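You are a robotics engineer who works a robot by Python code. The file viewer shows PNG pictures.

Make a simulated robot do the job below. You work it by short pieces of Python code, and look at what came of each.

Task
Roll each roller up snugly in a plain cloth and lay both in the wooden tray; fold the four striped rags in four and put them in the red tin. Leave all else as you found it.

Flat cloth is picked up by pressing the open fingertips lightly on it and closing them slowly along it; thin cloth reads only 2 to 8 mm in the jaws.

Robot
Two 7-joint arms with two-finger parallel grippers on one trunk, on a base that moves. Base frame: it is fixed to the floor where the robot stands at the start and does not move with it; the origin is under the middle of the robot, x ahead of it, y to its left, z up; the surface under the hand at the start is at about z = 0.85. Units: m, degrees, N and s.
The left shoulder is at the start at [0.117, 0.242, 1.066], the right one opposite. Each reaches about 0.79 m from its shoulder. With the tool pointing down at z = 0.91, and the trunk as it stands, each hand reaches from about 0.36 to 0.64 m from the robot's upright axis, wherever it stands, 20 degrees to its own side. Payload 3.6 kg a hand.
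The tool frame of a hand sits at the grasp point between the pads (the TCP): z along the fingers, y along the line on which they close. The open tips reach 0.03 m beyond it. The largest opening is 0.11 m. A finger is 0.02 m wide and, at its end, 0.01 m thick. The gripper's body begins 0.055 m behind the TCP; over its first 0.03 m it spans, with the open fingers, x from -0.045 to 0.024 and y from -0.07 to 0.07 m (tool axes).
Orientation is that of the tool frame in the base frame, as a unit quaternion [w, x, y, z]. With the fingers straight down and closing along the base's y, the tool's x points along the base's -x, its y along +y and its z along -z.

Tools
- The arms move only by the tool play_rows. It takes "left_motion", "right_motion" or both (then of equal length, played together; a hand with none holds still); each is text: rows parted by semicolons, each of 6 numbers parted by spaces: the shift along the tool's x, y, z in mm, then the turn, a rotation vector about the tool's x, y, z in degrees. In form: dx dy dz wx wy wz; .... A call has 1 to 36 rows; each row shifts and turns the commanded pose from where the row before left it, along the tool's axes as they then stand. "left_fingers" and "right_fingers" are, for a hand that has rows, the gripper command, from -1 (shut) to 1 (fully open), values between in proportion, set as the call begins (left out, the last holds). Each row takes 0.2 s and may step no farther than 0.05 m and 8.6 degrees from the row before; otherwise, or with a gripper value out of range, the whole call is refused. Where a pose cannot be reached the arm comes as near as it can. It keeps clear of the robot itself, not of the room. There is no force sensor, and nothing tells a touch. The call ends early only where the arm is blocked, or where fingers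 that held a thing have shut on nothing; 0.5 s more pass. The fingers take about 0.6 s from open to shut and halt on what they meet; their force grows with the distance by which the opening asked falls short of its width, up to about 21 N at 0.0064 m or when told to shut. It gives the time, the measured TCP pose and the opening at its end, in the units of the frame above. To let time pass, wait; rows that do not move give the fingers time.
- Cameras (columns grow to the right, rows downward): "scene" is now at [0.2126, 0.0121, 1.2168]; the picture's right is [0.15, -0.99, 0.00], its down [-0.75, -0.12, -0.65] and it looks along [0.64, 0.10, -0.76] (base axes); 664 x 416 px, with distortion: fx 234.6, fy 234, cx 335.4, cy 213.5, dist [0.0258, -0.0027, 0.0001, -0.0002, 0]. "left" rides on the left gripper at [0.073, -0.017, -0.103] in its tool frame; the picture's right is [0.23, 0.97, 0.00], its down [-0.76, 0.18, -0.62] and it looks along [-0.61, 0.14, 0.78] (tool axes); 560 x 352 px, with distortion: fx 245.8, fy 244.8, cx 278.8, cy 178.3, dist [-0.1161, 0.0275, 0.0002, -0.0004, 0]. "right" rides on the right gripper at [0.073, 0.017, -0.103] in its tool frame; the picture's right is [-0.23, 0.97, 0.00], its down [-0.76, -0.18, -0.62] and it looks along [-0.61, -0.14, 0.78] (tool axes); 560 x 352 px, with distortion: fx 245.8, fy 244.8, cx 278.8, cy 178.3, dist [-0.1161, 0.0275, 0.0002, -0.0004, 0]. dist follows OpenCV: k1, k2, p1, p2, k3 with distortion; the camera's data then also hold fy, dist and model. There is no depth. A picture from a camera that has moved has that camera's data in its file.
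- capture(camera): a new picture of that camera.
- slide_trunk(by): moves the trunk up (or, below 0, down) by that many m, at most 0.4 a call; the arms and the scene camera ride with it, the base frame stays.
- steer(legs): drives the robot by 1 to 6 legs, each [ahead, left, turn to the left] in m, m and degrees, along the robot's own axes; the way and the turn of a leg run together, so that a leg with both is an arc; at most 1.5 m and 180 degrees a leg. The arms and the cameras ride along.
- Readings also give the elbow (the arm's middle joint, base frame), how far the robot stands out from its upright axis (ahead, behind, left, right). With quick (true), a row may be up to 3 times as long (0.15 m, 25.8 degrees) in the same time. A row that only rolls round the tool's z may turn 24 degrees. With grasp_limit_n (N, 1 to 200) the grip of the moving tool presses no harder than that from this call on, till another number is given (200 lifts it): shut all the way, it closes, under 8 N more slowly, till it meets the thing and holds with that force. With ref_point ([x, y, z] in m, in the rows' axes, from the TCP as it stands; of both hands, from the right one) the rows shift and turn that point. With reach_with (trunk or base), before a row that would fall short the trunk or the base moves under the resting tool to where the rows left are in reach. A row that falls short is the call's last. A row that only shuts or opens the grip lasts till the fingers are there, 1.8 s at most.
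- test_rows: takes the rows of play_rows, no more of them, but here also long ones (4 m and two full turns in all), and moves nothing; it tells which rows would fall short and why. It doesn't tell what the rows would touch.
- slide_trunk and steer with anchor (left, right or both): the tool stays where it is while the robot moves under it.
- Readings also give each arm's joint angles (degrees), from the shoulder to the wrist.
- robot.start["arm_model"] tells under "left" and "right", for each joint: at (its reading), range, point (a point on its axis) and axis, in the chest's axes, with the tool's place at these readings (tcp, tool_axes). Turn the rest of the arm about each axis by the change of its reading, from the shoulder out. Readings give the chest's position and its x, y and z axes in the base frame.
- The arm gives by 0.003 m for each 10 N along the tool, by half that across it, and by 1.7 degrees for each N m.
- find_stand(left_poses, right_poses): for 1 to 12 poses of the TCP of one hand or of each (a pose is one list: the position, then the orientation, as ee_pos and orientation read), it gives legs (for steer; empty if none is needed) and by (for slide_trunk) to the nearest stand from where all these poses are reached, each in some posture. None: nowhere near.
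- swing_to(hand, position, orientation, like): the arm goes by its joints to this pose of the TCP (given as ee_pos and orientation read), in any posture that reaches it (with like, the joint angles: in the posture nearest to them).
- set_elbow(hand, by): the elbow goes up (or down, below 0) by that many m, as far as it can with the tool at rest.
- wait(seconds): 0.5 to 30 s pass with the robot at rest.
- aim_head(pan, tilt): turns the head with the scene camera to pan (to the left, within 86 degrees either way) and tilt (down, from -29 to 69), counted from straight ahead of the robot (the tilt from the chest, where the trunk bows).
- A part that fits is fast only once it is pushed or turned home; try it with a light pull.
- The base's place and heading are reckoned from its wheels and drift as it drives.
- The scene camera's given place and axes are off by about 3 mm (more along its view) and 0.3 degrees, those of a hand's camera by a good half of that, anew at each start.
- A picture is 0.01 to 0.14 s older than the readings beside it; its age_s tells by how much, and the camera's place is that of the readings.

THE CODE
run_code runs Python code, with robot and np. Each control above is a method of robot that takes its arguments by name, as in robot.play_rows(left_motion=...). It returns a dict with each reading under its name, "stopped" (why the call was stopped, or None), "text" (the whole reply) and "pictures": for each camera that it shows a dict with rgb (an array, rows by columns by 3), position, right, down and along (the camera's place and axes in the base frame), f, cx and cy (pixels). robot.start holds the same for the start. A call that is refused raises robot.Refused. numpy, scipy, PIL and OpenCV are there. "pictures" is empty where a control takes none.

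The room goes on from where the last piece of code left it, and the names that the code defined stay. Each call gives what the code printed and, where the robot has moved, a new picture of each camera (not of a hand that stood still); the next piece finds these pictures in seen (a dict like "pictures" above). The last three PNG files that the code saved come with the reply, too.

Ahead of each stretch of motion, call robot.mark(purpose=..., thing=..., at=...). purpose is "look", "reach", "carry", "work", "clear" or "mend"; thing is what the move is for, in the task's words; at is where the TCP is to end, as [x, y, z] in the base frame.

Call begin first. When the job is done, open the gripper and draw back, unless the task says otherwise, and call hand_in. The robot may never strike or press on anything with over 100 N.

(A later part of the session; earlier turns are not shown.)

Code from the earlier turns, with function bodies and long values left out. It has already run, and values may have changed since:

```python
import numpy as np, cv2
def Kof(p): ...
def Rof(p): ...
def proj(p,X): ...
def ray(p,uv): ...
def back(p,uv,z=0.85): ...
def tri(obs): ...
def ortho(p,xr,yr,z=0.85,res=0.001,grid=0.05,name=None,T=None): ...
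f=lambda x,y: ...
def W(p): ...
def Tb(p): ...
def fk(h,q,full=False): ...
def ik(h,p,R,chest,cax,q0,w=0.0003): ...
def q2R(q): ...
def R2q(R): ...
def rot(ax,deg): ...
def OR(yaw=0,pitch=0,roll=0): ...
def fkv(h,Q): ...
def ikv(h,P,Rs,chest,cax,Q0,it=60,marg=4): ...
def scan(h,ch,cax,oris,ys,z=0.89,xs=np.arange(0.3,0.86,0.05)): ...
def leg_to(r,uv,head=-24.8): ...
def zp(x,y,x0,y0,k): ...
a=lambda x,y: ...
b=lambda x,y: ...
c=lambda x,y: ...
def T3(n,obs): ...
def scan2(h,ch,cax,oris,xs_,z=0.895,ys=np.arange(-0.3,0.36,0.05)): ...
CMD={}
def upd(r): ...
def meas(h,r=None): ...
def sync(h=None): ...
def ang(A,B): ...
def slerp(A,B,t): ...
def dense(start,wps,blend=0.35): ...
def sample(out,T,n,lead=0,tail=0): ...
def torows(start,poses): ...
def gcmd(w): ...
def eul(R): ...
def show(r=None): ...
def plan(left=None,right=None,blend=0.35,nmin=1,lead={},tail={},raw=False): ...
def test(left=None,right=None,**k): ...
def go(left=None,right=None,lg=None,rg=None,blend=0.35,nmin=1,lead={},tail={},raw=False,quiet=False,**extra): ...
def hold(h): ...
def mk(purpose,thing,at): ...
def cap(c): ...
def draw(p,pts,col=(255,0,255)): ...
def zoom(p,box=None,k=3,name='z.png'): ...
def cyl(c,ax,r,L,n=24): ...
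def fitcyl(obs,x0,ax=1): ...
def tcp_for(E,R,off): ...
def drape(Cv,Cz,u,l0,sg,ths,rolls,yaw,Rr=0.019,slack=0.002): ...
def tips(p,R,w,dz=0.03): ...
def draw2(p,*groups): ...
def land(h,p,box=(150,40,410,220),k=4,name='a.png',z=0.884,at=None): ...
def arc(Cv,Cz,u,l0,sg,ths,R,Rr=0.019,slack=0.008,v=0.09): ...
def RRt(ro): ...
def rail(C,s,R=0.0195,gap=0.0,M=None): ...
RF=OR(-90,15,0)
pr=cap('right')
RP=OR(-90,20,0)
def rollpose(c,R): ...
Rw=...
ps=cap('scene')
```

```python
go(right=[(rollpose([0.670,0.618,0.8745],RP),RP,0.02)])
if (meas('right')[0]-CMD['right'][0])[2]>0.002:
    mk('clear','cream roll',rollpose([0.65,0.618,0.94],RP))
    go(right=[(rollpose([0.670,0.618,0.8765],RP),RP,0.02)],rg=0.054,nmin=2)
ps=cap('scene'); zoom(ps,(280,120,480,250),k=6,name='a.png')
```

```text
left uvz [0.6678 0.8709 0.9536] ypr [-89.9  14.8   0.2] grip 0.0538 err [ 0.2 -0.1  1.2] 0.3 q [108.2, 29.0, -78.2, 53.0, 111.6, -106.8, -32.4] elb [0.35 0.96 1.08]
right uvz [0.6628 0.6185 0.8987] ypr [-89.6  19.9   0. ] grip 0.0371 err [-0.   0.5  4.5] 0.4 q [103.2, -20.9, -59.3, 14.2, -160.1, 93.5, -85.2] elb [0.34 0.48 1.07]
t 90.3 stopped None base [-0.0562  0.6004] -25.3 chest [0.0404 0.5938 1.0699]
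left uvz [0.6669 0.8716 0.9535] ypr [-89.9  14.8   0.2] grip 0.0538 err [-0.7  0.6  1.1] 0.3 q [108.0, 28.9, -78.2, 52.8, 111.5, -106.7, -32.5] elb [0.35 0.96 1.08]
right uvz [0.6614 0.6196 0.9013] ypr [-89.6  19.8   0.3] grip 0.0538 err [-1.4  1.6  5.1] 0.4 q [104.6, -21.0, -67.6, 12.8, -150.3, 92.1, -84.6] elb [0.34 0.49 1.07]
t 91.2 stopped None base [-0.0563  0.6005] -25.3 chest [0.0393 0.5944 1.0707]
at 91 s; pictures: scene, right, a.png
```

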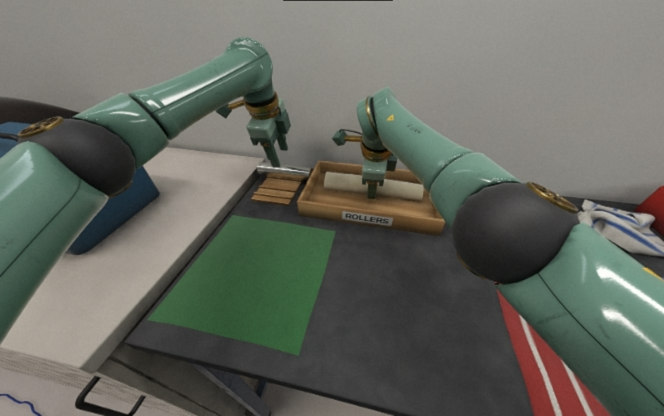

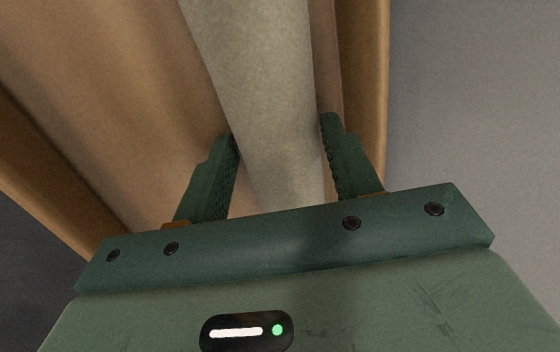

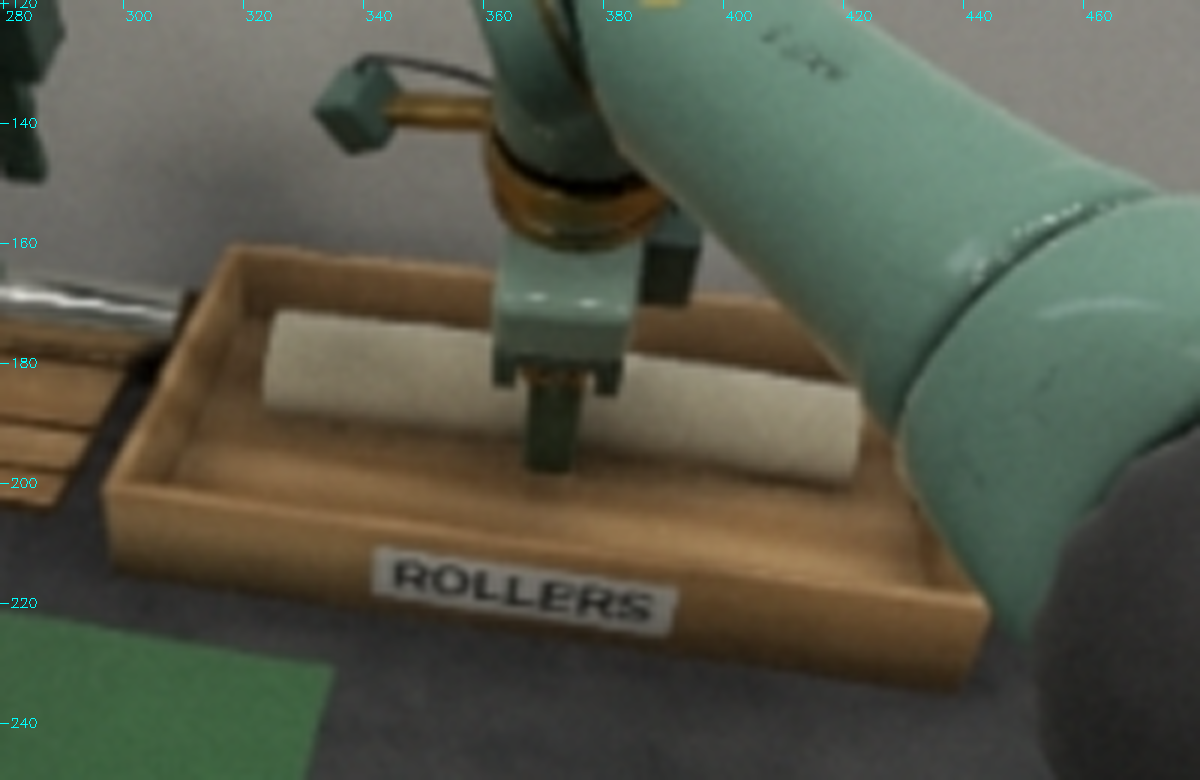

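```python
CF=np.array([0.686,0.873,0.880])
p0=CMD['right'][0].copy()
Rw=[(p0-0.012*RP[:,2]+[0,0,0.004],RP,0.06),(p0-0.08*RP[:,2],RP,0.15),([0.42,0.70,0.96],OR(-90,0,0)),([0.389,0.706,0.91],None,0.12)]
Lw=[(CF-0.05*RF[:,2],RF,0.08),(CF-0.0235*RF[:,2],RF,0.05)]
mk('reach','second roller and green cloth',CF-0.0235*RF[:,2])
go(left=Lw,right=Rw,lead={'left':4})
ps=cap('scene'); zoom(ps,(230,120,480,280),k=5,name='a.png'); zoom(cap('left'),k=2,name='b.png')
```

```text
left uvz [0.6798 0.8726 0.9038] ypr [-89.9  14.8   0.2] grip 0.0538 err [-0.1 -0.4  1.1] 0.3 q [103.1, 26.7, -77.7, 48.1, 106.0, -99.8, -38.1] elb [0.35 0.95 1.06]
right uvz [0.3881 0.707  0.9105] ypr [-90.    0.3  -0.2] grip 0.0541 err [-0.9  1.   0.5] 0.3 q [104.0, -8.1, -81.9, 83.6, -134.8, 121.8, -41.1] elb [0.36 0.42 1.06]
t 93.9 stopped None base [-0.0562  0.6004] -25.3 chest [0.0397 0.5942 1.0712]
at 94 s; pictures: scene, right, left, a.png, b.png
```

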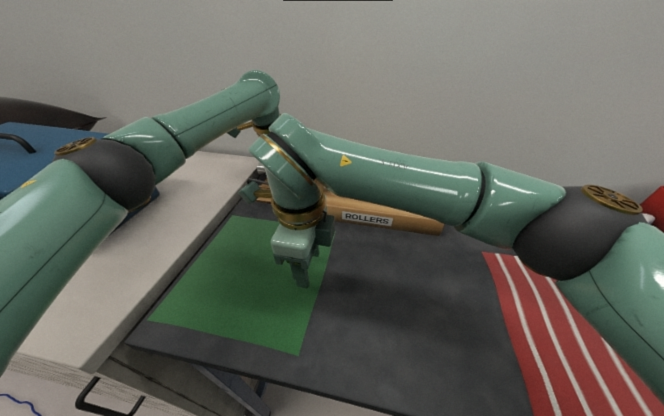

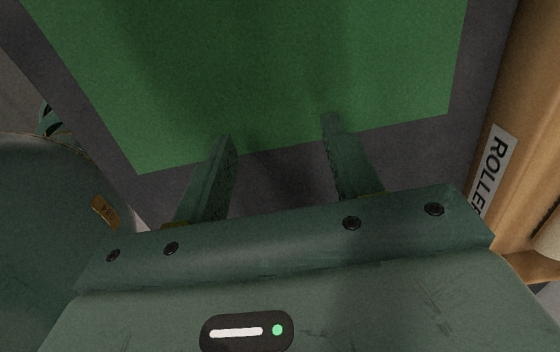

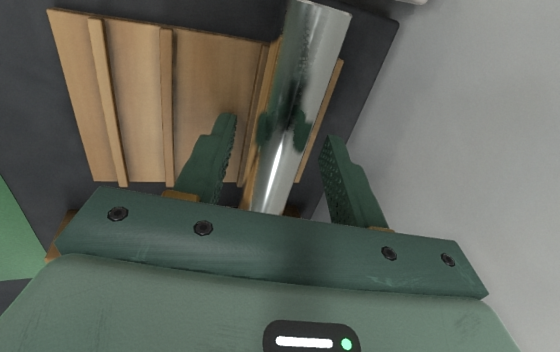

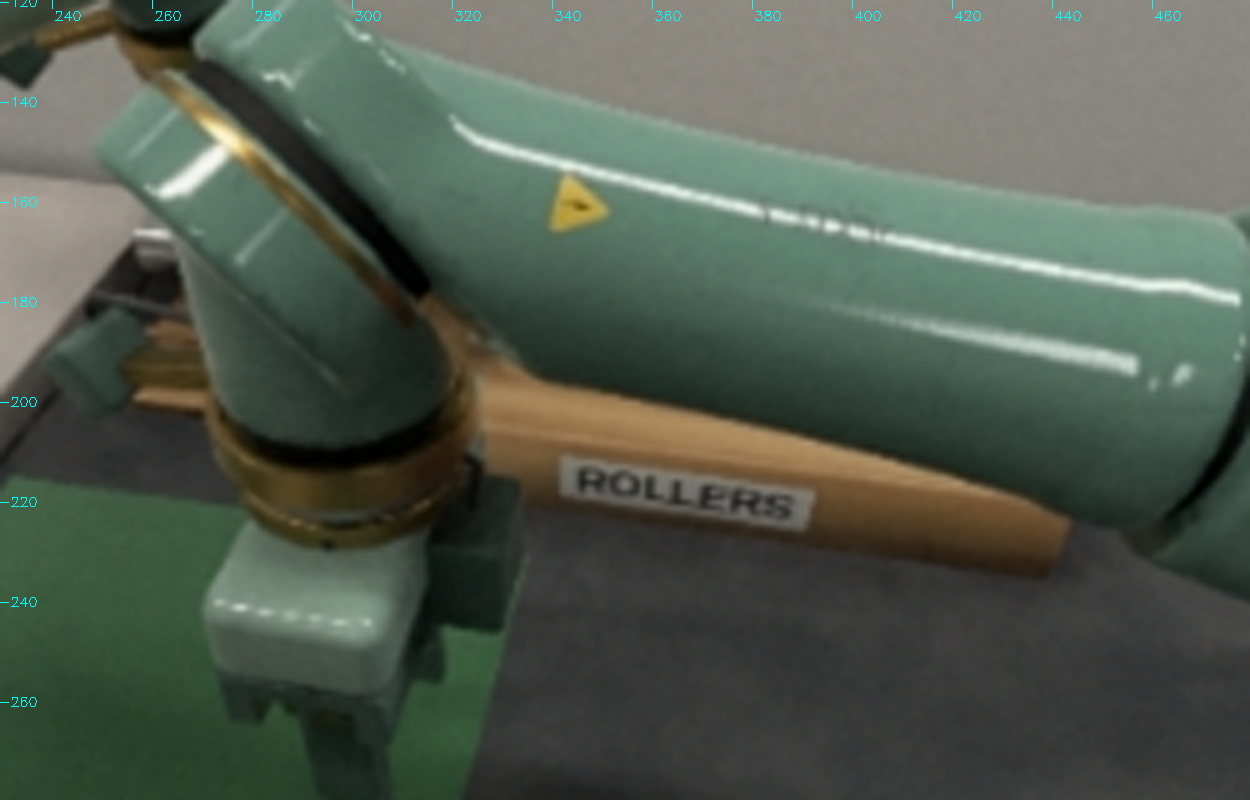

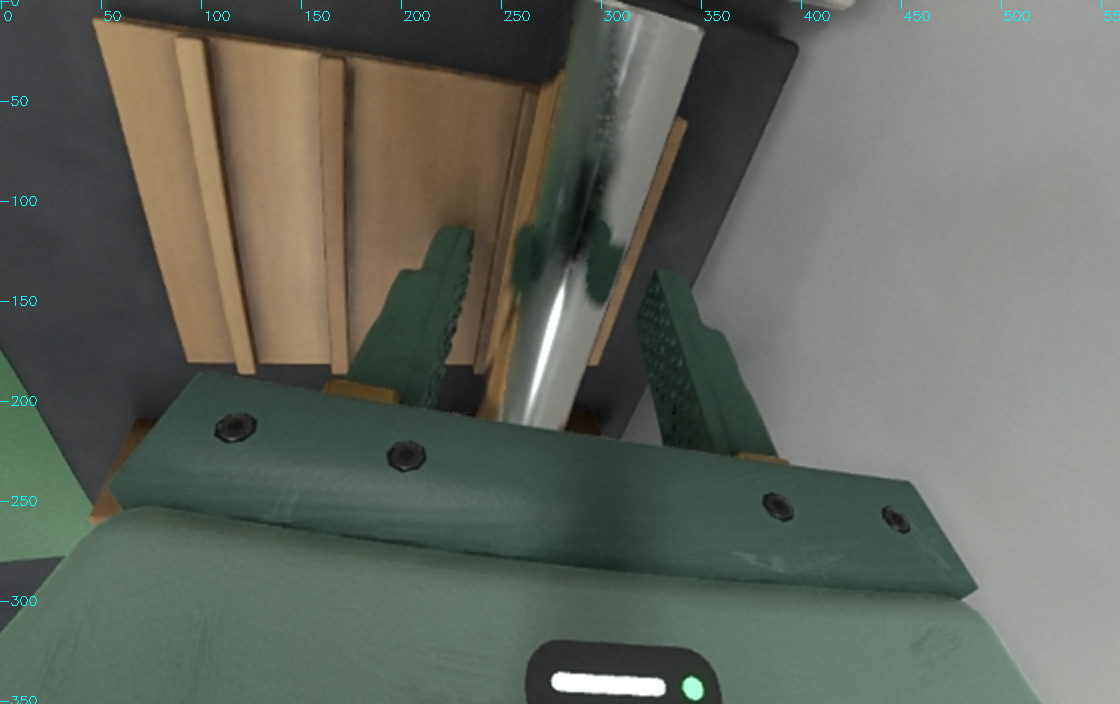

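```python
go(left=[(CF-0.0212*RF[:,2],RF,0.03)],right=[([0.389,0.703,0.895],None,0.06),([0.389,0.703,0.8825],None,0.025)],rg=0.11)
go(left=hold('left'),lg=0)
zoom(cap('right'),k=2,name='b.png')
```

```text
left uvz [0.6798 0.8726 0.902 ] ypr [-89.9  14.8   0.2] grip 0.0538 err [-0.7 -0.4  1.5] 0.3 q [102.9, 26.6, -77.7, 47.8, 105.8, -99.5, -38.4] elb [0.35 0.95 1.06]
right uvz [0.3883 0.7034 0.8849] ypr [-89.9  -0.1  -0.2] grip 0.1098 err [-0.7  0.4  2.4] 0.2 q [101.1, -7.2, -83.5, 84.3, -135.6, 119.4, -40.1] elb [0.36 0.42 1.04]
t 95.1 stopped None base [-0.0562  0.6004] -25.3 chest [0.0396 0.594  1.0713]
left uvz [0.6805 0.8729 0.9013] ypr [-89.9  14.8   0.2] grip 0.0342 err [-0.  -0.1  0.8] 0.3 q [102.9, 26.5, -77.6, 47.6, 105.7, -99.5, -38.5] elb [0.35 0.95 1.06]
right uvz [0.3884 0.7035 0.8848] ypr [-90.   -0.4  -0.2] grip 0.1098 err [-0.6  0.5  2.3] 0.4 q [101.1, -7.2, -83.5, 84.3, -135.5, 119.4, -40.1] elb [0.36 0.42 1.04]
t 96.0 stopped None base [-0.0561  0.6004] -25.3 chest [0.0399 0.5941 1.0712]
at 96 s; pictures: scene, right, left, b.png
```

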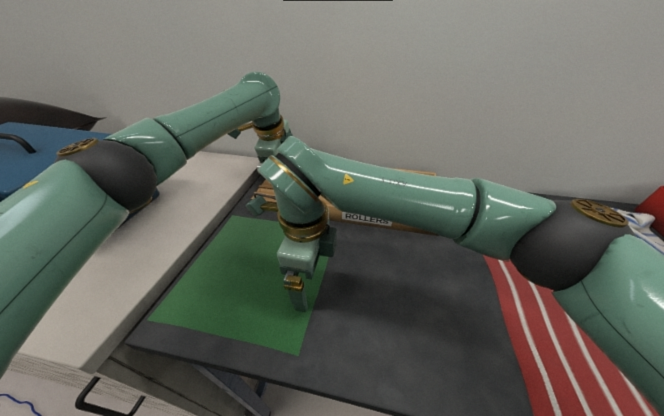

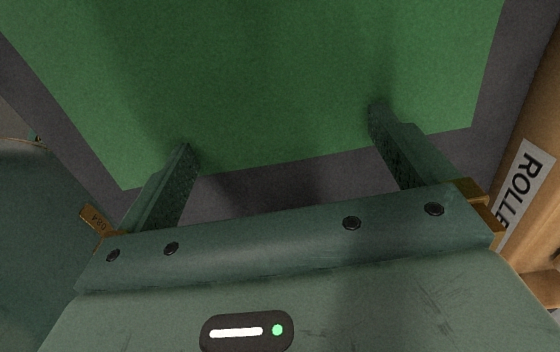

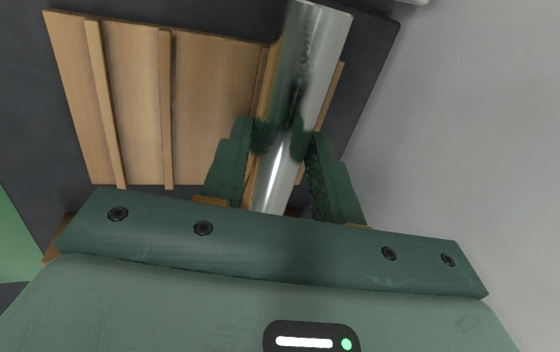

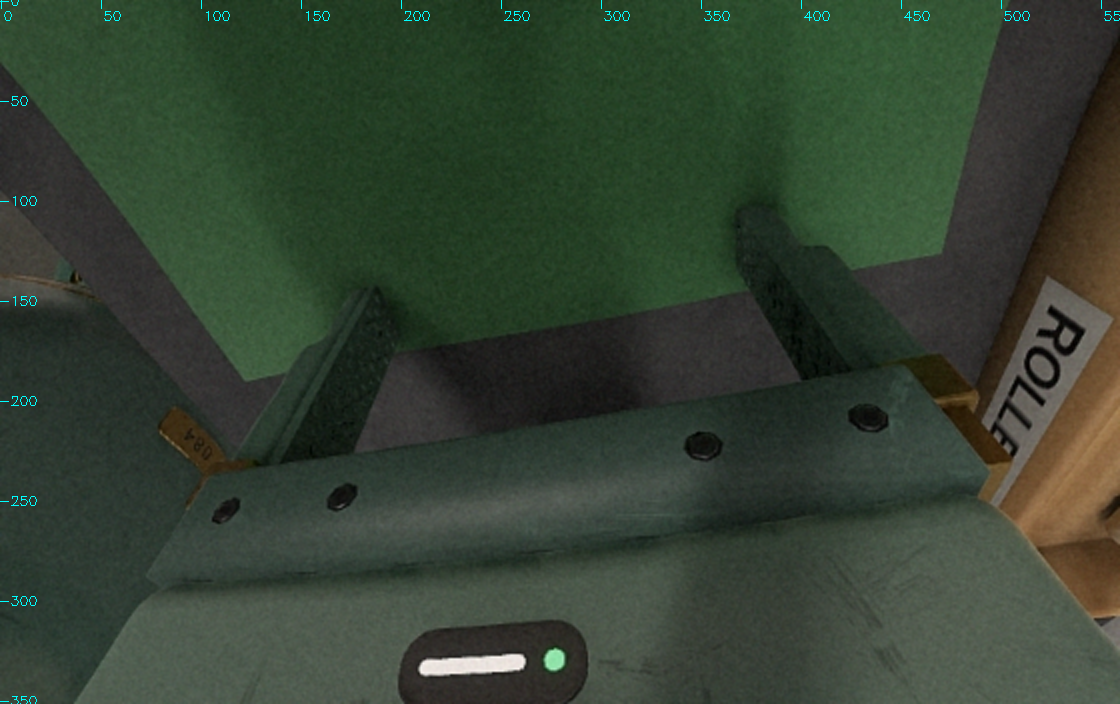

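```python
mk('carry','second roller and green cloth',[0.389,0.61,0.895])
Lw=[(CF-0.0212*RF[:,2]+[-0.008,0,0.06],RF,0.1),([0.44,0.78,0.96],OR(-25,0,0),0.17)]
Rw=[([0.389,0.483,0.8818],None,0.11)]
go(left=Lw,right=Rw)
ps=cap('scene'); ortho(ps,(0.22,0.56),(0.40,0.80),z=0.851,res=0.0005,T=W,name='a.png'); zoom(cap('right'),k=2,name='b.png')
```

```text
left uvz [0.4397 0.7793 0.9603] ypr [-25.3  -0.   -0. ] grip 0.0342 err [-0.3 -0.7  0.3] 0.3 q [126.2, 43.9, -100.2, 110.0, 139.8, -108.1, 74.6] elb [0.29 1.03 1.15]
right uvz [0.3884 0.4844 0.8847] ypr [-90.   -0.4   0.1] grip 0.1101 err [-0.6  1.4  2.9] 0.4 q [98.8, 33.3, -80.7, 118.4, -133.3, 120.4, -47.1] elb [0.33 0.2  1.04]
t 99.4 stopped None base [-0.0562  0.6004] -25.3 chest [0.0392 0.5945 1.0717]
at 99 s; pictures: scene, right, left, a.png, b.png
```

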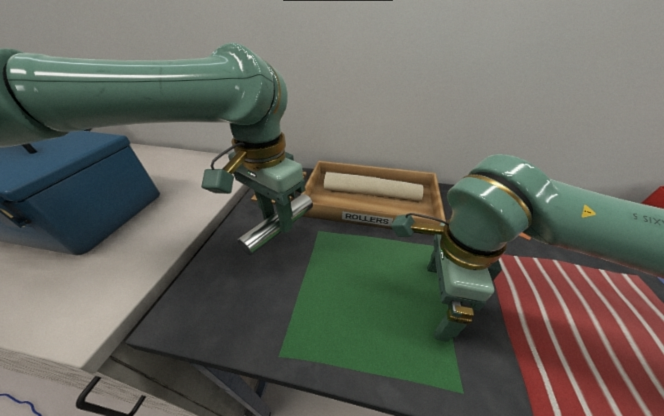

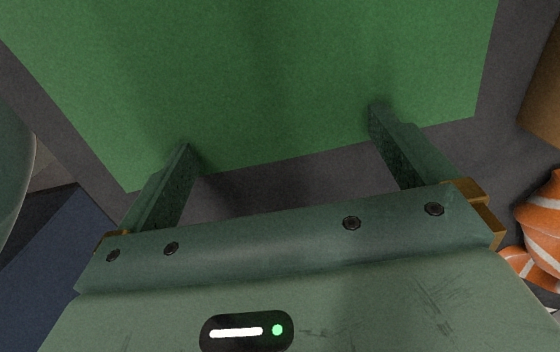

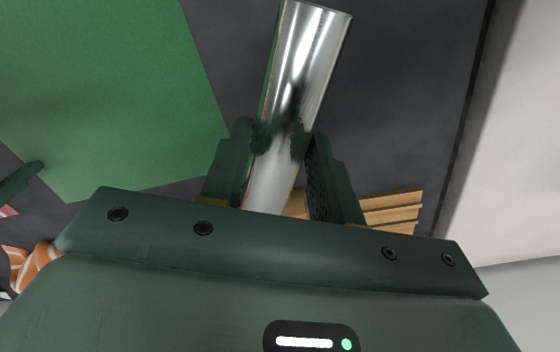

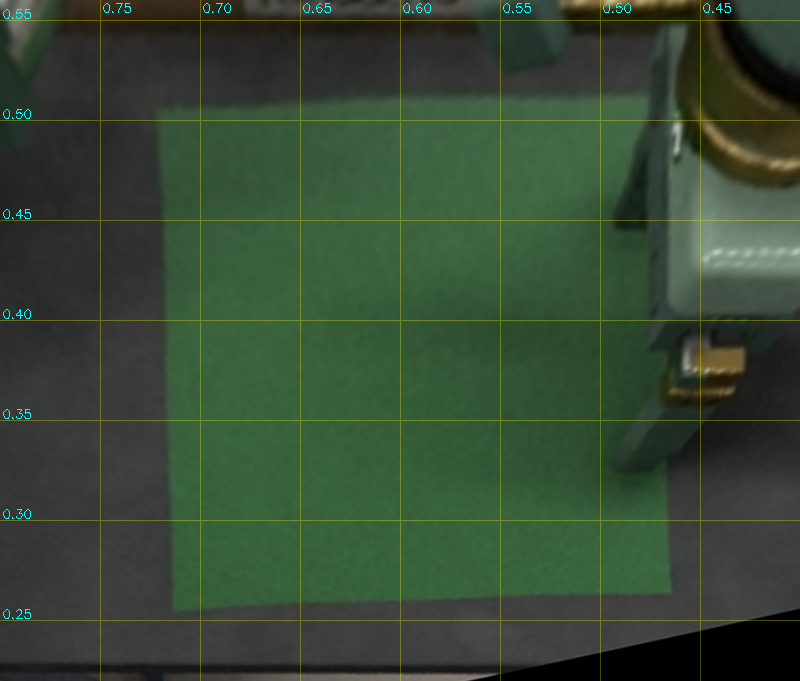

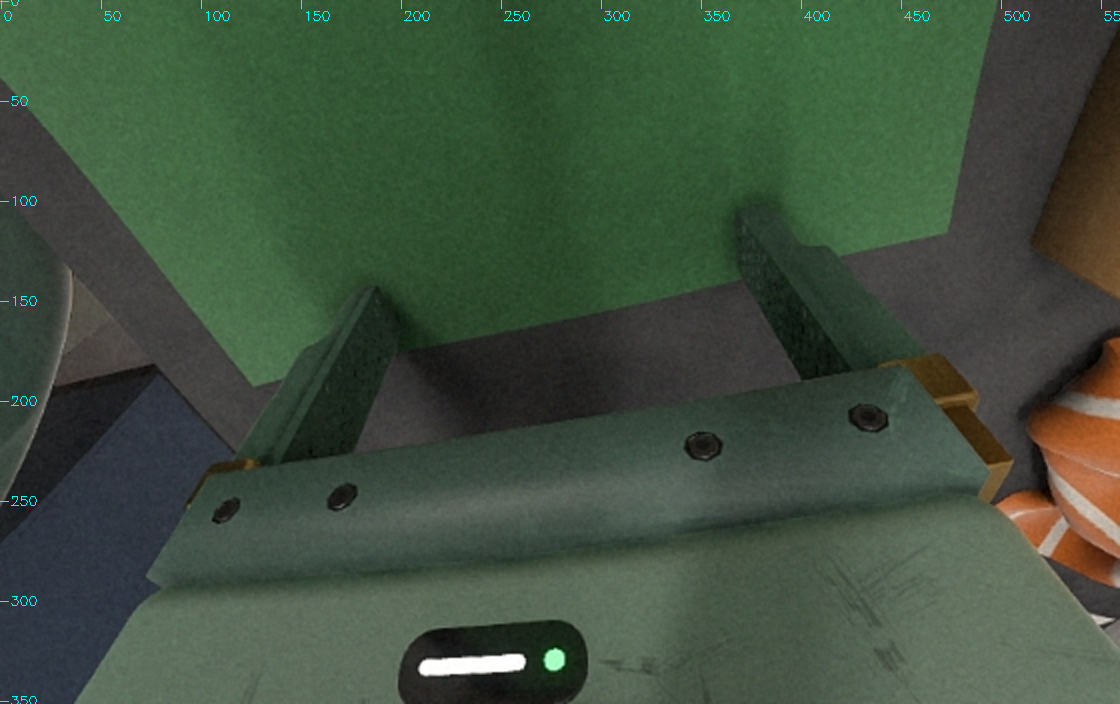

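```python
mk('carry','second roller onto green cloth',[0.384,0.619,0.8925])
go(left=[([0.385,0.625,0.945],OR(1.8,0,0),0.17),([0.384,0.619,0.903],None,0.1),([0.384,0.619,0.8925],None,0.025)],
   right=[([0.389,0.483,0.905],None,0.08),([0.33,0.40,0.95],OR(-85,0,0),0.15)],tail={'right':4},rg=None)
print((meas('left')[0]-CMD['left'][0])[2])
if (meas('left')[0]-CMD['left'][0])[2]>0.0015:
    mk('clear','second roller',[0.384,0.619,0.95]); go(left=hold('left'),lg=0.06)
ps=cap('scene'); ortho(ps,(0.22,0.56),(0.40,0.80),z=0.869,res=0.0005,T=W,name='a.png')
```

```text
left uvz [0.3838 0.6177 0.896 ] ypr [1.7 0.2 0.1] grip 0.0342 err [-0.2 -1.3  3.5] 0.2 q [125.5, 16.4, -107.5, 110.6, 129.6, -86.8, 116.5] elb [0.35 0.89 1.16]
right uvz [0.3294 0.4    0.9501] ypr [-85.2   0.2  -0.1] grip 0.1101 err [-0.6 -0.   0.1] 0.3 q [106.0, 51.3, -73.8, 134.6, -123.5, 127.2, -56.2] elb [0.27 0.12 1.08]
t 101.7 stopped None base [-0.0563  0.6005] -25.3 chest [0.0388 0.5941 1.0721]
0.0035000000000000586
left uvz [0.384  0.619  0.8931] ypr [1.7 0.1 0.1] grip 0.0602 err [-0.   0.   0.6] 0.2 q [125.3, 16.6, -107.7, 110.8, 129.2, -86.6, 116.5] elb [0.35 0.9  1.16]
right uvz [0.3298 0.4    0.9498] ypr [-85.2   0.2  -0.1] grip 0.1101 err [-0.2  0.  -0.2] 0.3 q [106.0, 51.3, -73.8, 134.6, -123.5, 127.2, -56.2] elb [0.27 0.12 1.08]
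t 103.0 stopped None base [-0.0562  0.6004] -25.3 chest [0.0392 0.594  1.0719]
at 103 s; pictures: scene, right, left, a.png
```

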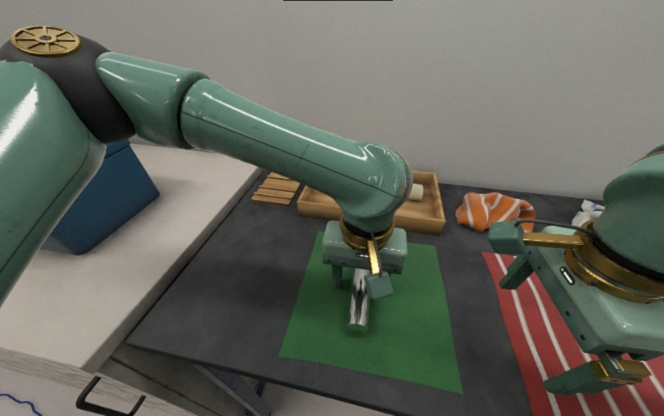

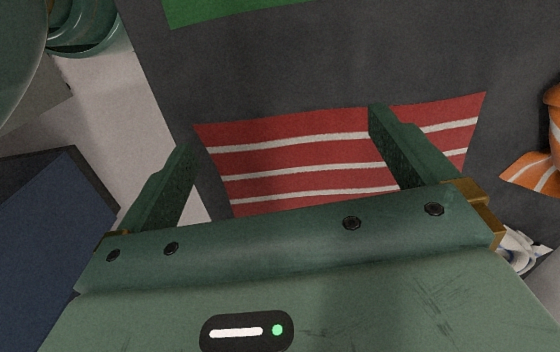

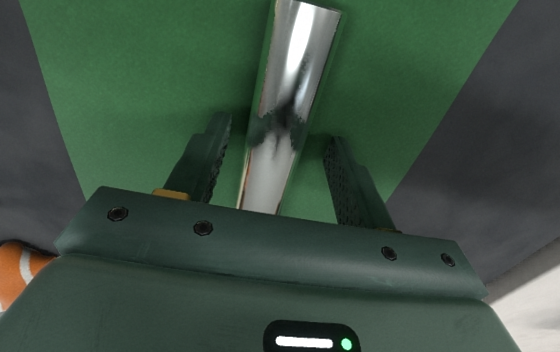

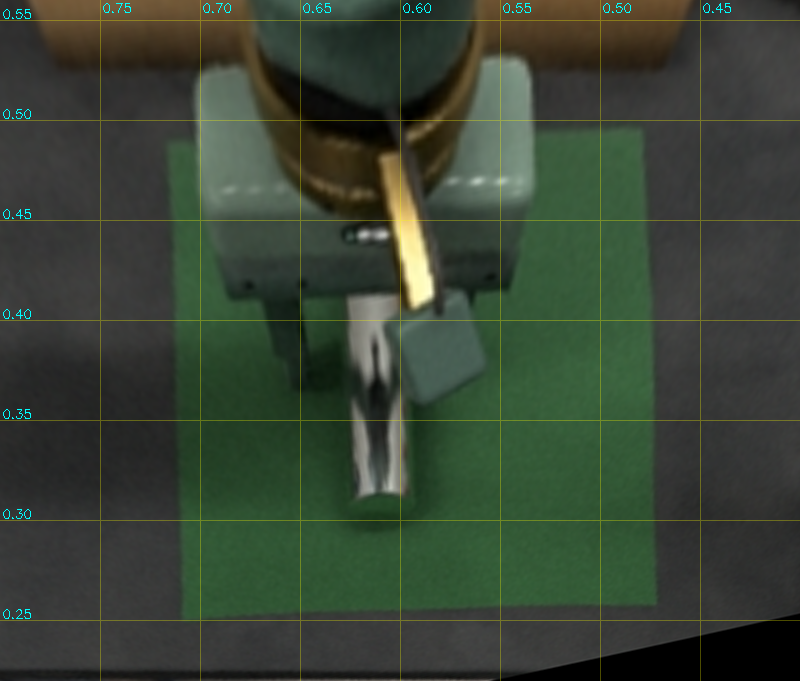

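```python
def Ro(ro,yaw=-88): return OR(yaw,0,ro)
Lw=[([0.384,0.619,0.945],OR(0,0,0),0.12),([0.478,0.7215,0.93],Ro(0)),([0.478,0.7215,0.896],None,0.1)]
Rw=[([0.287,0.66,0.95],Ro(0)),([0.287,0.7155,0.925],Ro(0)),([0.287,0.7155,0.896],None,0.1)]
for lro in (35,20):
    test(left=Lw+[([0.466,0.72,0.882],None),([0.464,0.64,0.96],Ro(lro/2)),([0.464,0.565,0.91],Ro(lro))],right=Rw+[([0.3,0.715,0.883],None),([0.302,0.64,0.96],Ro(20)),([0.302,0.56,0.91],Ro(45))])
```

```text
19 rows: every row is in reach
19 rows: every row is in reach
at 103 s; pictures: scene
```

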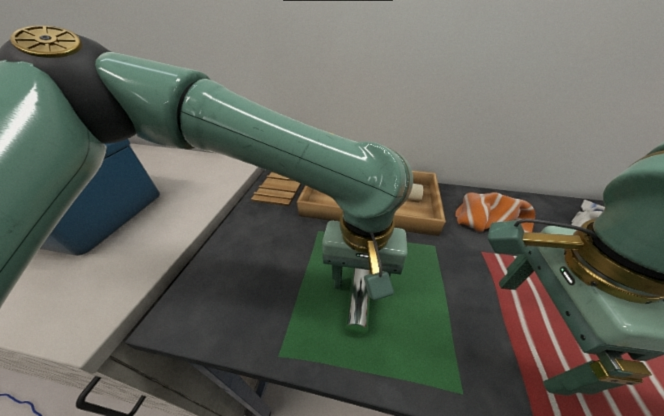

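```python
mk('reach','left corners of green cloth',[0.478,0.7215,0.882])
go(left=Lw,right=Rw,rg=0.035,lead={'right':6})
pl=cap('left'); pr=cap('right'); land('left',pl,name='a.png',z=0.8835); land('right',pr,name='b.png')
```

```text
left uvz [0.4779 0.7215 0.8963] ypr [-88.   -0.1   0.2] grip 0.0602 err [-0.1  0.   0.3] 0.3 q [105.6, 32.3, -85.8, 99.4, 128.9, -115.6, 18.0] elb [0.34 0.98 1.07]
right uvz [0.2861 0.7159 0.8963] ypr [-87.9   0.1  -0.1] grip 0.0349 err [-0.9  0.4  0.3] 0.2 q [101.2, -11.2, -82.9, 100.1, -135.3, 122.3, -24.0] elb [0.36 0.44 1.04]
t 106.5 stopped None base [-0.0562  0.6004] -25.3 chest [0.0402 0.5942 1.07  ]
at 106 s; pictures: scene, right, left, a.png, b.png
```

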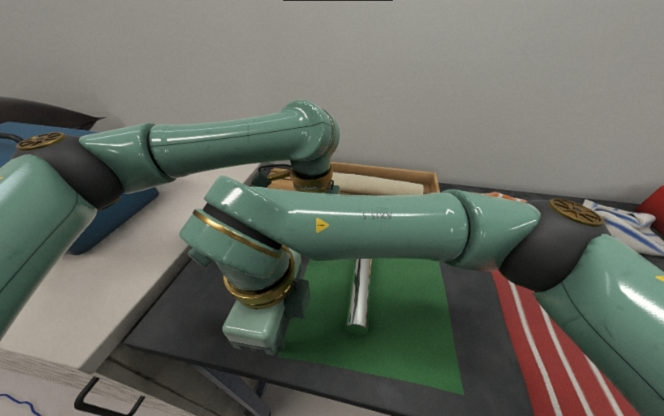

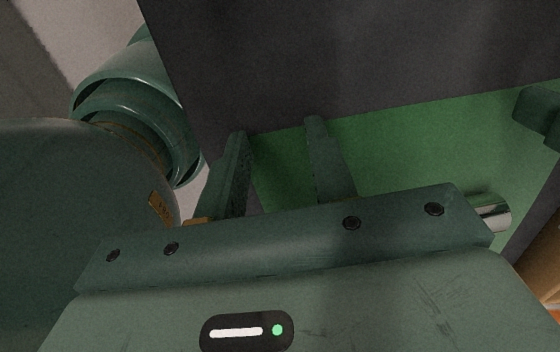

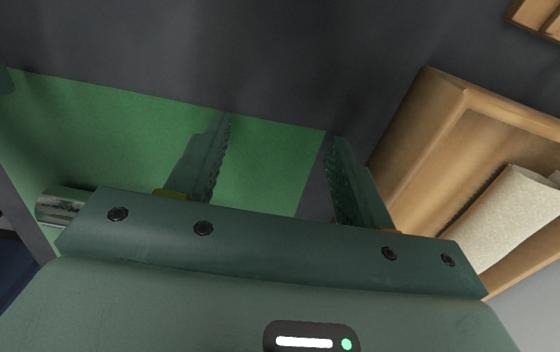

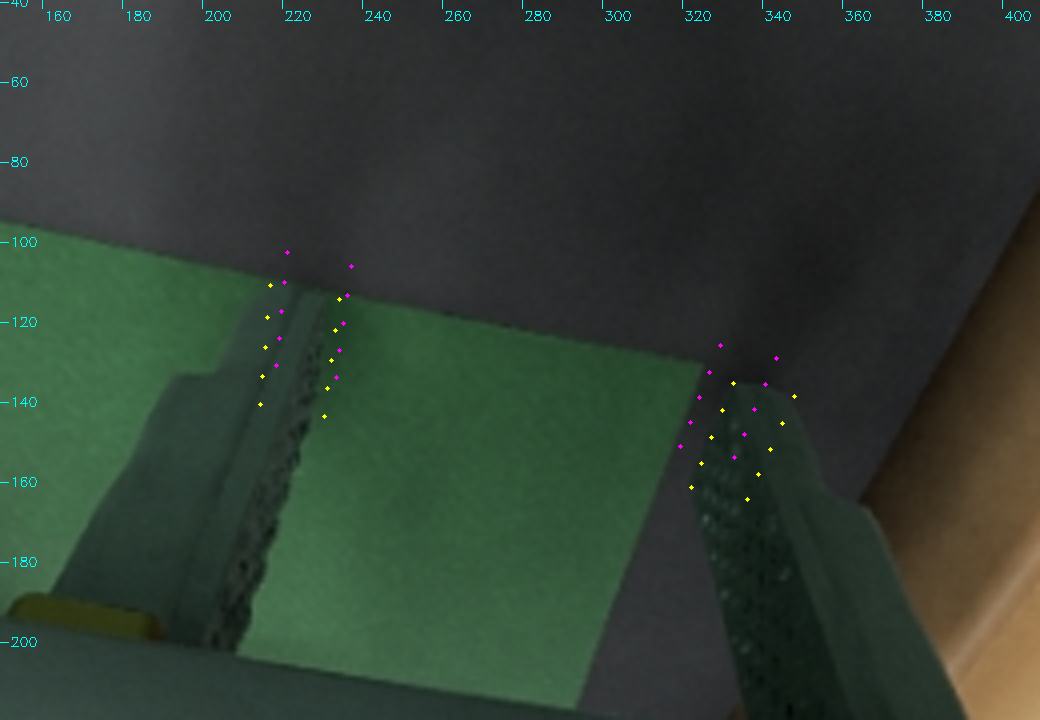

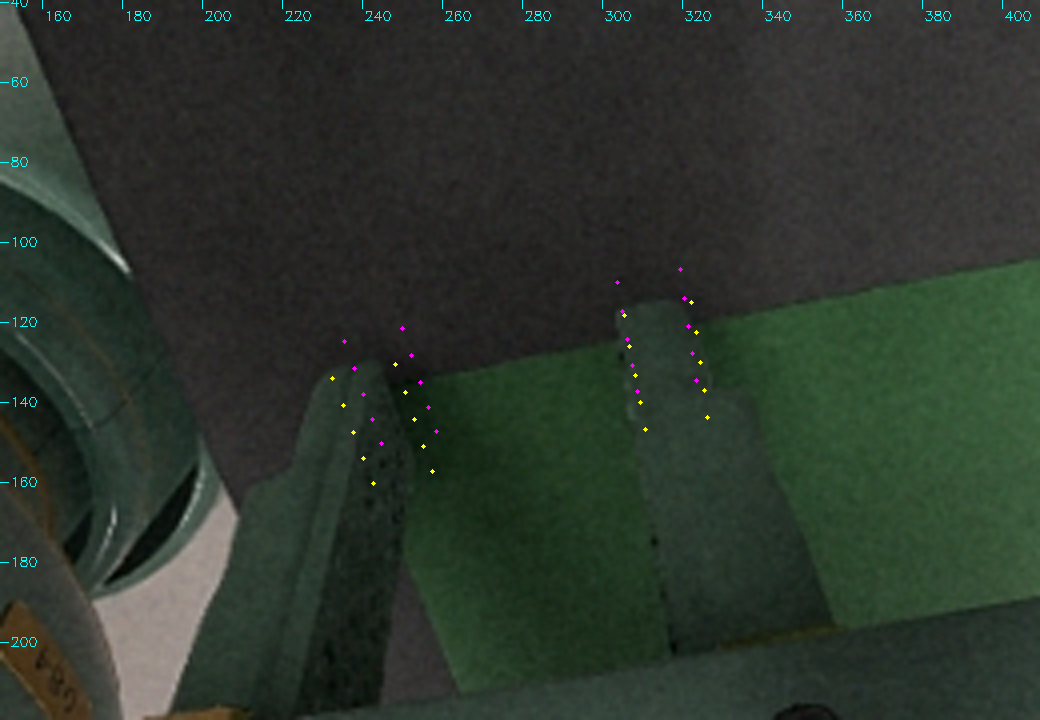

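```python
go(left=[([0.477,0.7235,0.892],None,0.04),([0.477,0.7235,0.8815],None,0.04),([0.465,0.7235,0.8815],None,0.05)],right=[([0.289,0.7125,0.892],None,0.04),([0.289,0.7125,0.8823],None,0.04),([0.302,0.7125,0.8823],None,0.05)],lg=0.036,blend=0.0,nmin=5)
go(left=hold('left'),right=hold('right'),lg=0,rg=0)
pl=cap('left'); pr=cap('right'); zoom(pl,(0,20,460,240),k=2.5,name='a.png'); zoom(pr,(100,20,560,240),k=2.5,name='b.png')
```

```text
left uvz [0.465  0.7233 0.8825] ypr [-88.    0.1   0.2] grip 0.0362 err [-0.  -0.2  1. ] 0.2 q [103.9, 33.8, -86.3, 103.1, 126.6, -113.9, 19.2] elb [0.34 0.98 1.06]
right uvz [0.3001 0.7131 0.8838] ypr [-87.9  -0.4   0.1] grip 0.0352 err [-1.9  0.6  1.5] 0.4 q [100.2, -9.8, -84.2, 98.7, -135.1, 120.2, -25.7] elb [0.36 0.43 1.04]
t 107.9 stopped None base [-0.0562  0.6004] -25.3 chest [0.0396 0.594  1.0702]
left uvz [0.4647 0.723  0.8824] ypr [-88.    0.1   0.1] grip 0.0022 err [-0.3 -0.5  0.9] 0.1 q [103.9, 33.8, -86.3, 103.2, 126.5, -113.9, 19.2] elb [0.34 0.98 1.06]
right uvz [0.3006 0.7126 0.8839] ypr [-87.6   0.2   0.1] grip 0.007 err [-1.4  0.1  1.6] 0.5 q [100.4, -9.8, -84.4, 98.9, -135.3, 120.0, -25.6] elb [0.36 0.43 1.04]
t 113.6 stopped None base [-0.0562  0.6004] -25.3 chest [0.0397 0.5941 1.0702]
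at 114 s; pictures: scene, right, left, a.png, b.png
```

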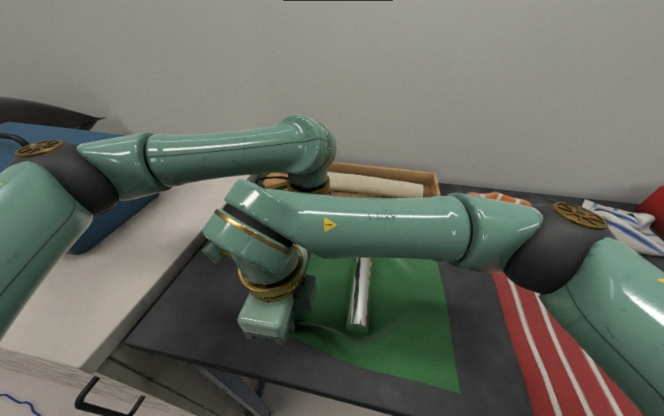

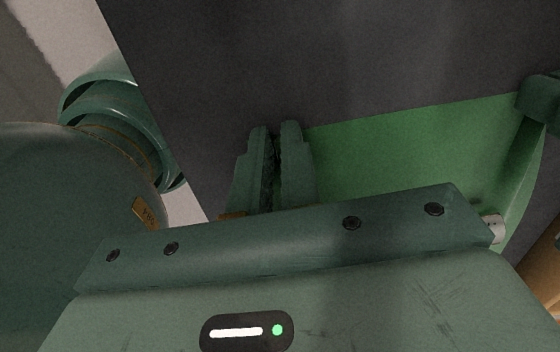

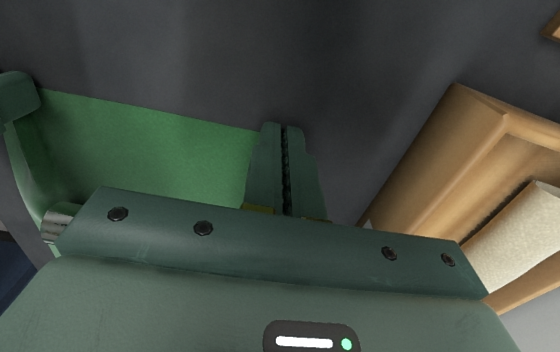

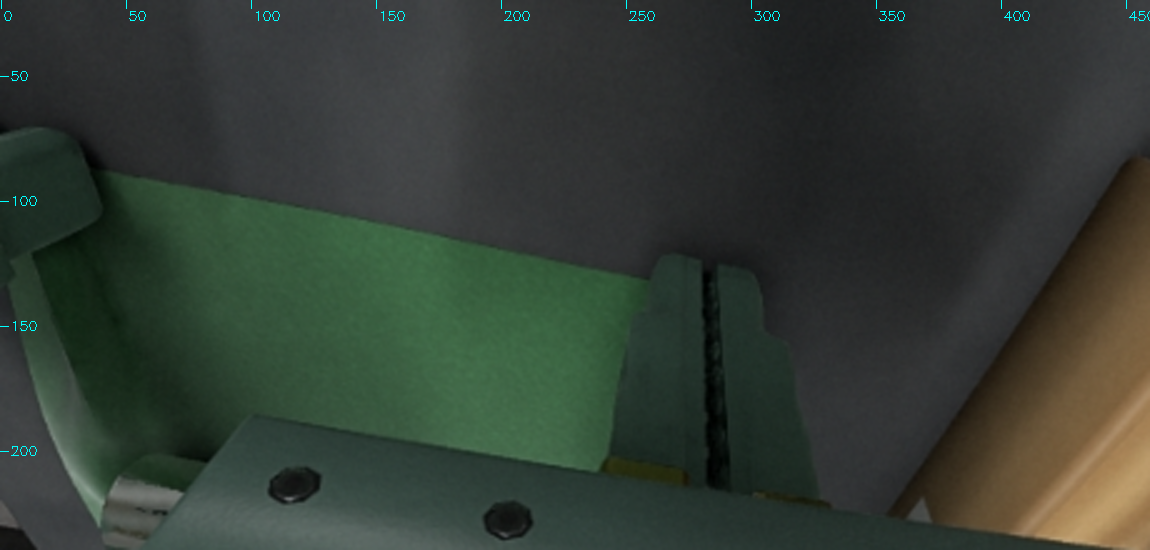

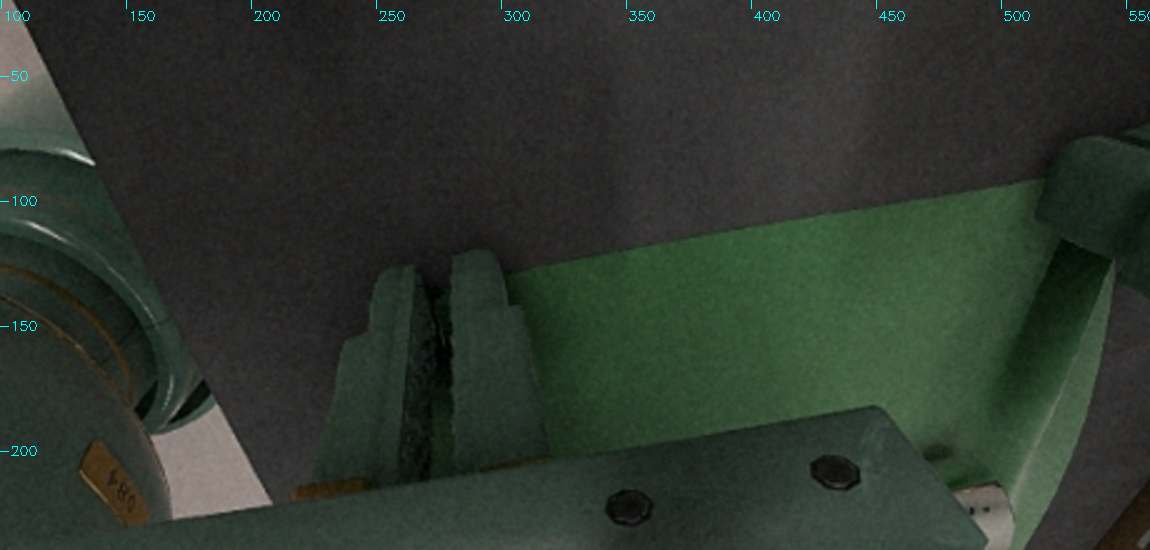

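```python
def drape2(u,Cv,l0,romax,end,Cz=0.872):
    w=[]
    for th,fr in zip([20,45,70,95,120,145],[0.05,0.15,0.3,0.45,0.6,0.75]):
        t=np.radians(th); l=l0-0.019*t-0.005
        E=[u,Cv+0.019*np.sin(t)+l*np.cos(t),Cz-0.019*np.cos(t)+l*np.sin(t)]
        R=Ro(romax*fr); w.append((tcp_for(E,R,[-0.01,0,0.03]),R,0.11))
    for (dv,dz),fr in zip([(end[0],0.024),end],[0.9,1]):
        R=Ro(romax*fr); w.append((tcp_for([u,Cv+dv,Cz+dz],R,[-0.01,0,0.03]),R,0.08))
    return w
Lw=drape2(0.462,0.616,0.097,35,(-0.030,0.010),0.871); Rw=drape2(0.305,0.611,0.091,45,(-0.028,0.012))
mk('work','green cloth over the roller',Lw[-1][0])
go(left=Lw,right=Rw)
pl=cap('left'); pr=cap('right'); ps=cap('scene'); zoom(ps,(280,200,500,416),k=4,name='a.png'); zoom(pr,k=2,name='b.png'); zoom(pl,k=2,name='c.png')
```

```text
STOPPED t: 116.4
left_ee_pos: [0.6611, 0.3316, 0.921]
left_orientation: [-0.148, 0.799, 0.53, 0.241]
left_grip_width: 0.0022
left_joint angles: [122.1, -13.5, -111.4, 64.1, 157.1, -136.2, 34.5]
left_elbow: [0.6231, 0.5201, 1.1396]
right_ee_pos: [0.516, 0.3913, 0.9236]
right_orientation: [-0.181, 0.776, 0.521, 0.307]
right_grip_width: 0.0019
right_joint angles: [68.4, 33.2, -51.5, 139.5, -131.8, 97.1, -30.3]
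right_elbow: [0.3399, 0.0608, 0.9152]
left joints allow a turn about the tool's z of: [230.0, -150.0]
right joints allow a turn about the tool's z of: [230.0, -160.0]
trunk travel left (down, up): [-0.185, 0.578]
robot x, y, heading: [0.2007, 0.5688, -25.3]
stands out: [0.58, 0.29, 0.31, 0.46]
ch
left uvz [0.461  0.5783 0.921 ] ypr [-88.1   0.   32.9] grip 0.0022 err [-0.6  1.3  9.7] 2.1 q [122.1, -13.5, -111.4, 64.1, 157.1, -136.2, 34.5] elb [0.35 0.73 1.14]
right uvz [0.3043 0.5717 0.9236] ypr [-87.2   0.5  41.7] grip 0.0019 err [-0.4  2.8 11.3] 3.4 q [68.4, 33.2, -51.5, 139.5, -131.8, 97.1, -30.3] elb [0.28 0.2  0.92]
t 116.4 stopped stopped in row 11 (right hand): the arm was blocked; the commanded pose is now the measured one base [-0.0564  0.6005] -25.3 chest [0.0388 0.5948 1.0711]
Traceback (most recent call last):
  File "code60", line 12, in <module>
    go(left=Lw,right=Rw)
    ~~^^^^^^^^^^^^^^^^^^
RuntimeError: stopped
at 116 s; pictures: scene, right, left
```

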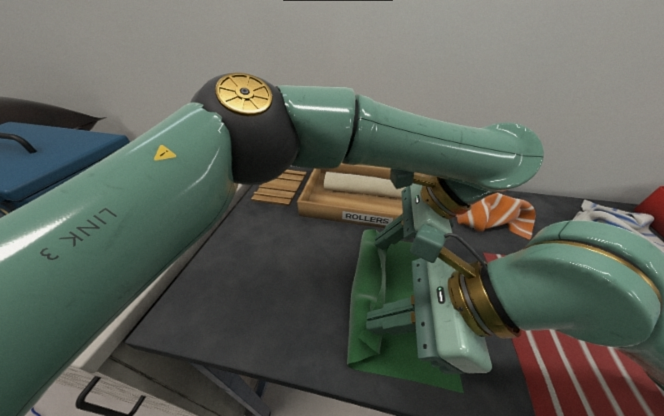

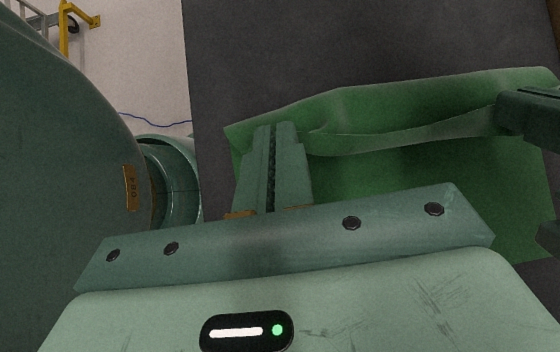

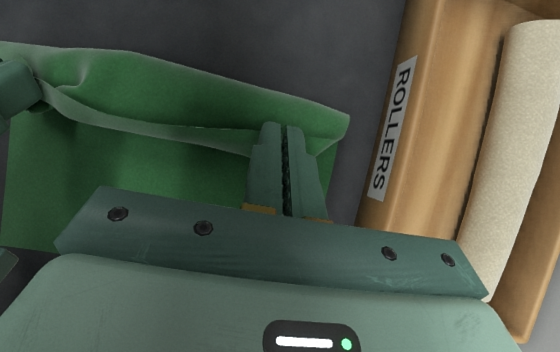

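```python
mk('mend','right elbow off the table',meas('right')[0])
r=upd(robot.set_elbow(hand='right',by=0.16)); show(); print(r['text'][-300:])
pl=cap('left'); pr=cap('right'); ps=cap('scene'); zoom(ps,(280,200,500,416),k=4,name='a.png'); zoom(pr,k=2,name='b.png')
```

```text
left uvz [0.4616 0.5783 0.9206] ypr [-88.1   0.   33. ] grip 0.0022 err [ 0.6 -0.1 -0.4] 0.2 q [122.0, -13.4, -111.4, 64.2, 156.9, -136.1, 34.5] elb [0.35 0.73 1.14]
right uvz [0.305  0.5708 0.9244] ypr [-87.5   0.5  41.8] grip 0.0019 err [ 0.7 -0.9  0.8] 0.3 q [107.2, 43.9, -91.6, 139.5, -109.7, 55.2, -9.8] elb [0.3  0.15 1.07]
t 118.0 stopped None base [-0.0563  0.6005] -25.3 chest [0.0392 0.5937 1.0717]
15, 1.072]
trunk travel left (down, up): [-0.185, 0.578]
robot x, y, heading: [0.2008, 0.5687, -25.3]
stands out: [0.58, 0.29, 0.31, 0.5]
chest position: [0.2846, 0.5225, 1.0717]
chest axes: [[0.8707, -0.4113, -0.2694], [0.4272, 0.9042, 0.0002], [0.2435, -0.1153, 0.963]]
head pan, tilt: [12.1, 42.1]
at 118 s; pictures: scene, a.png, b.png
```

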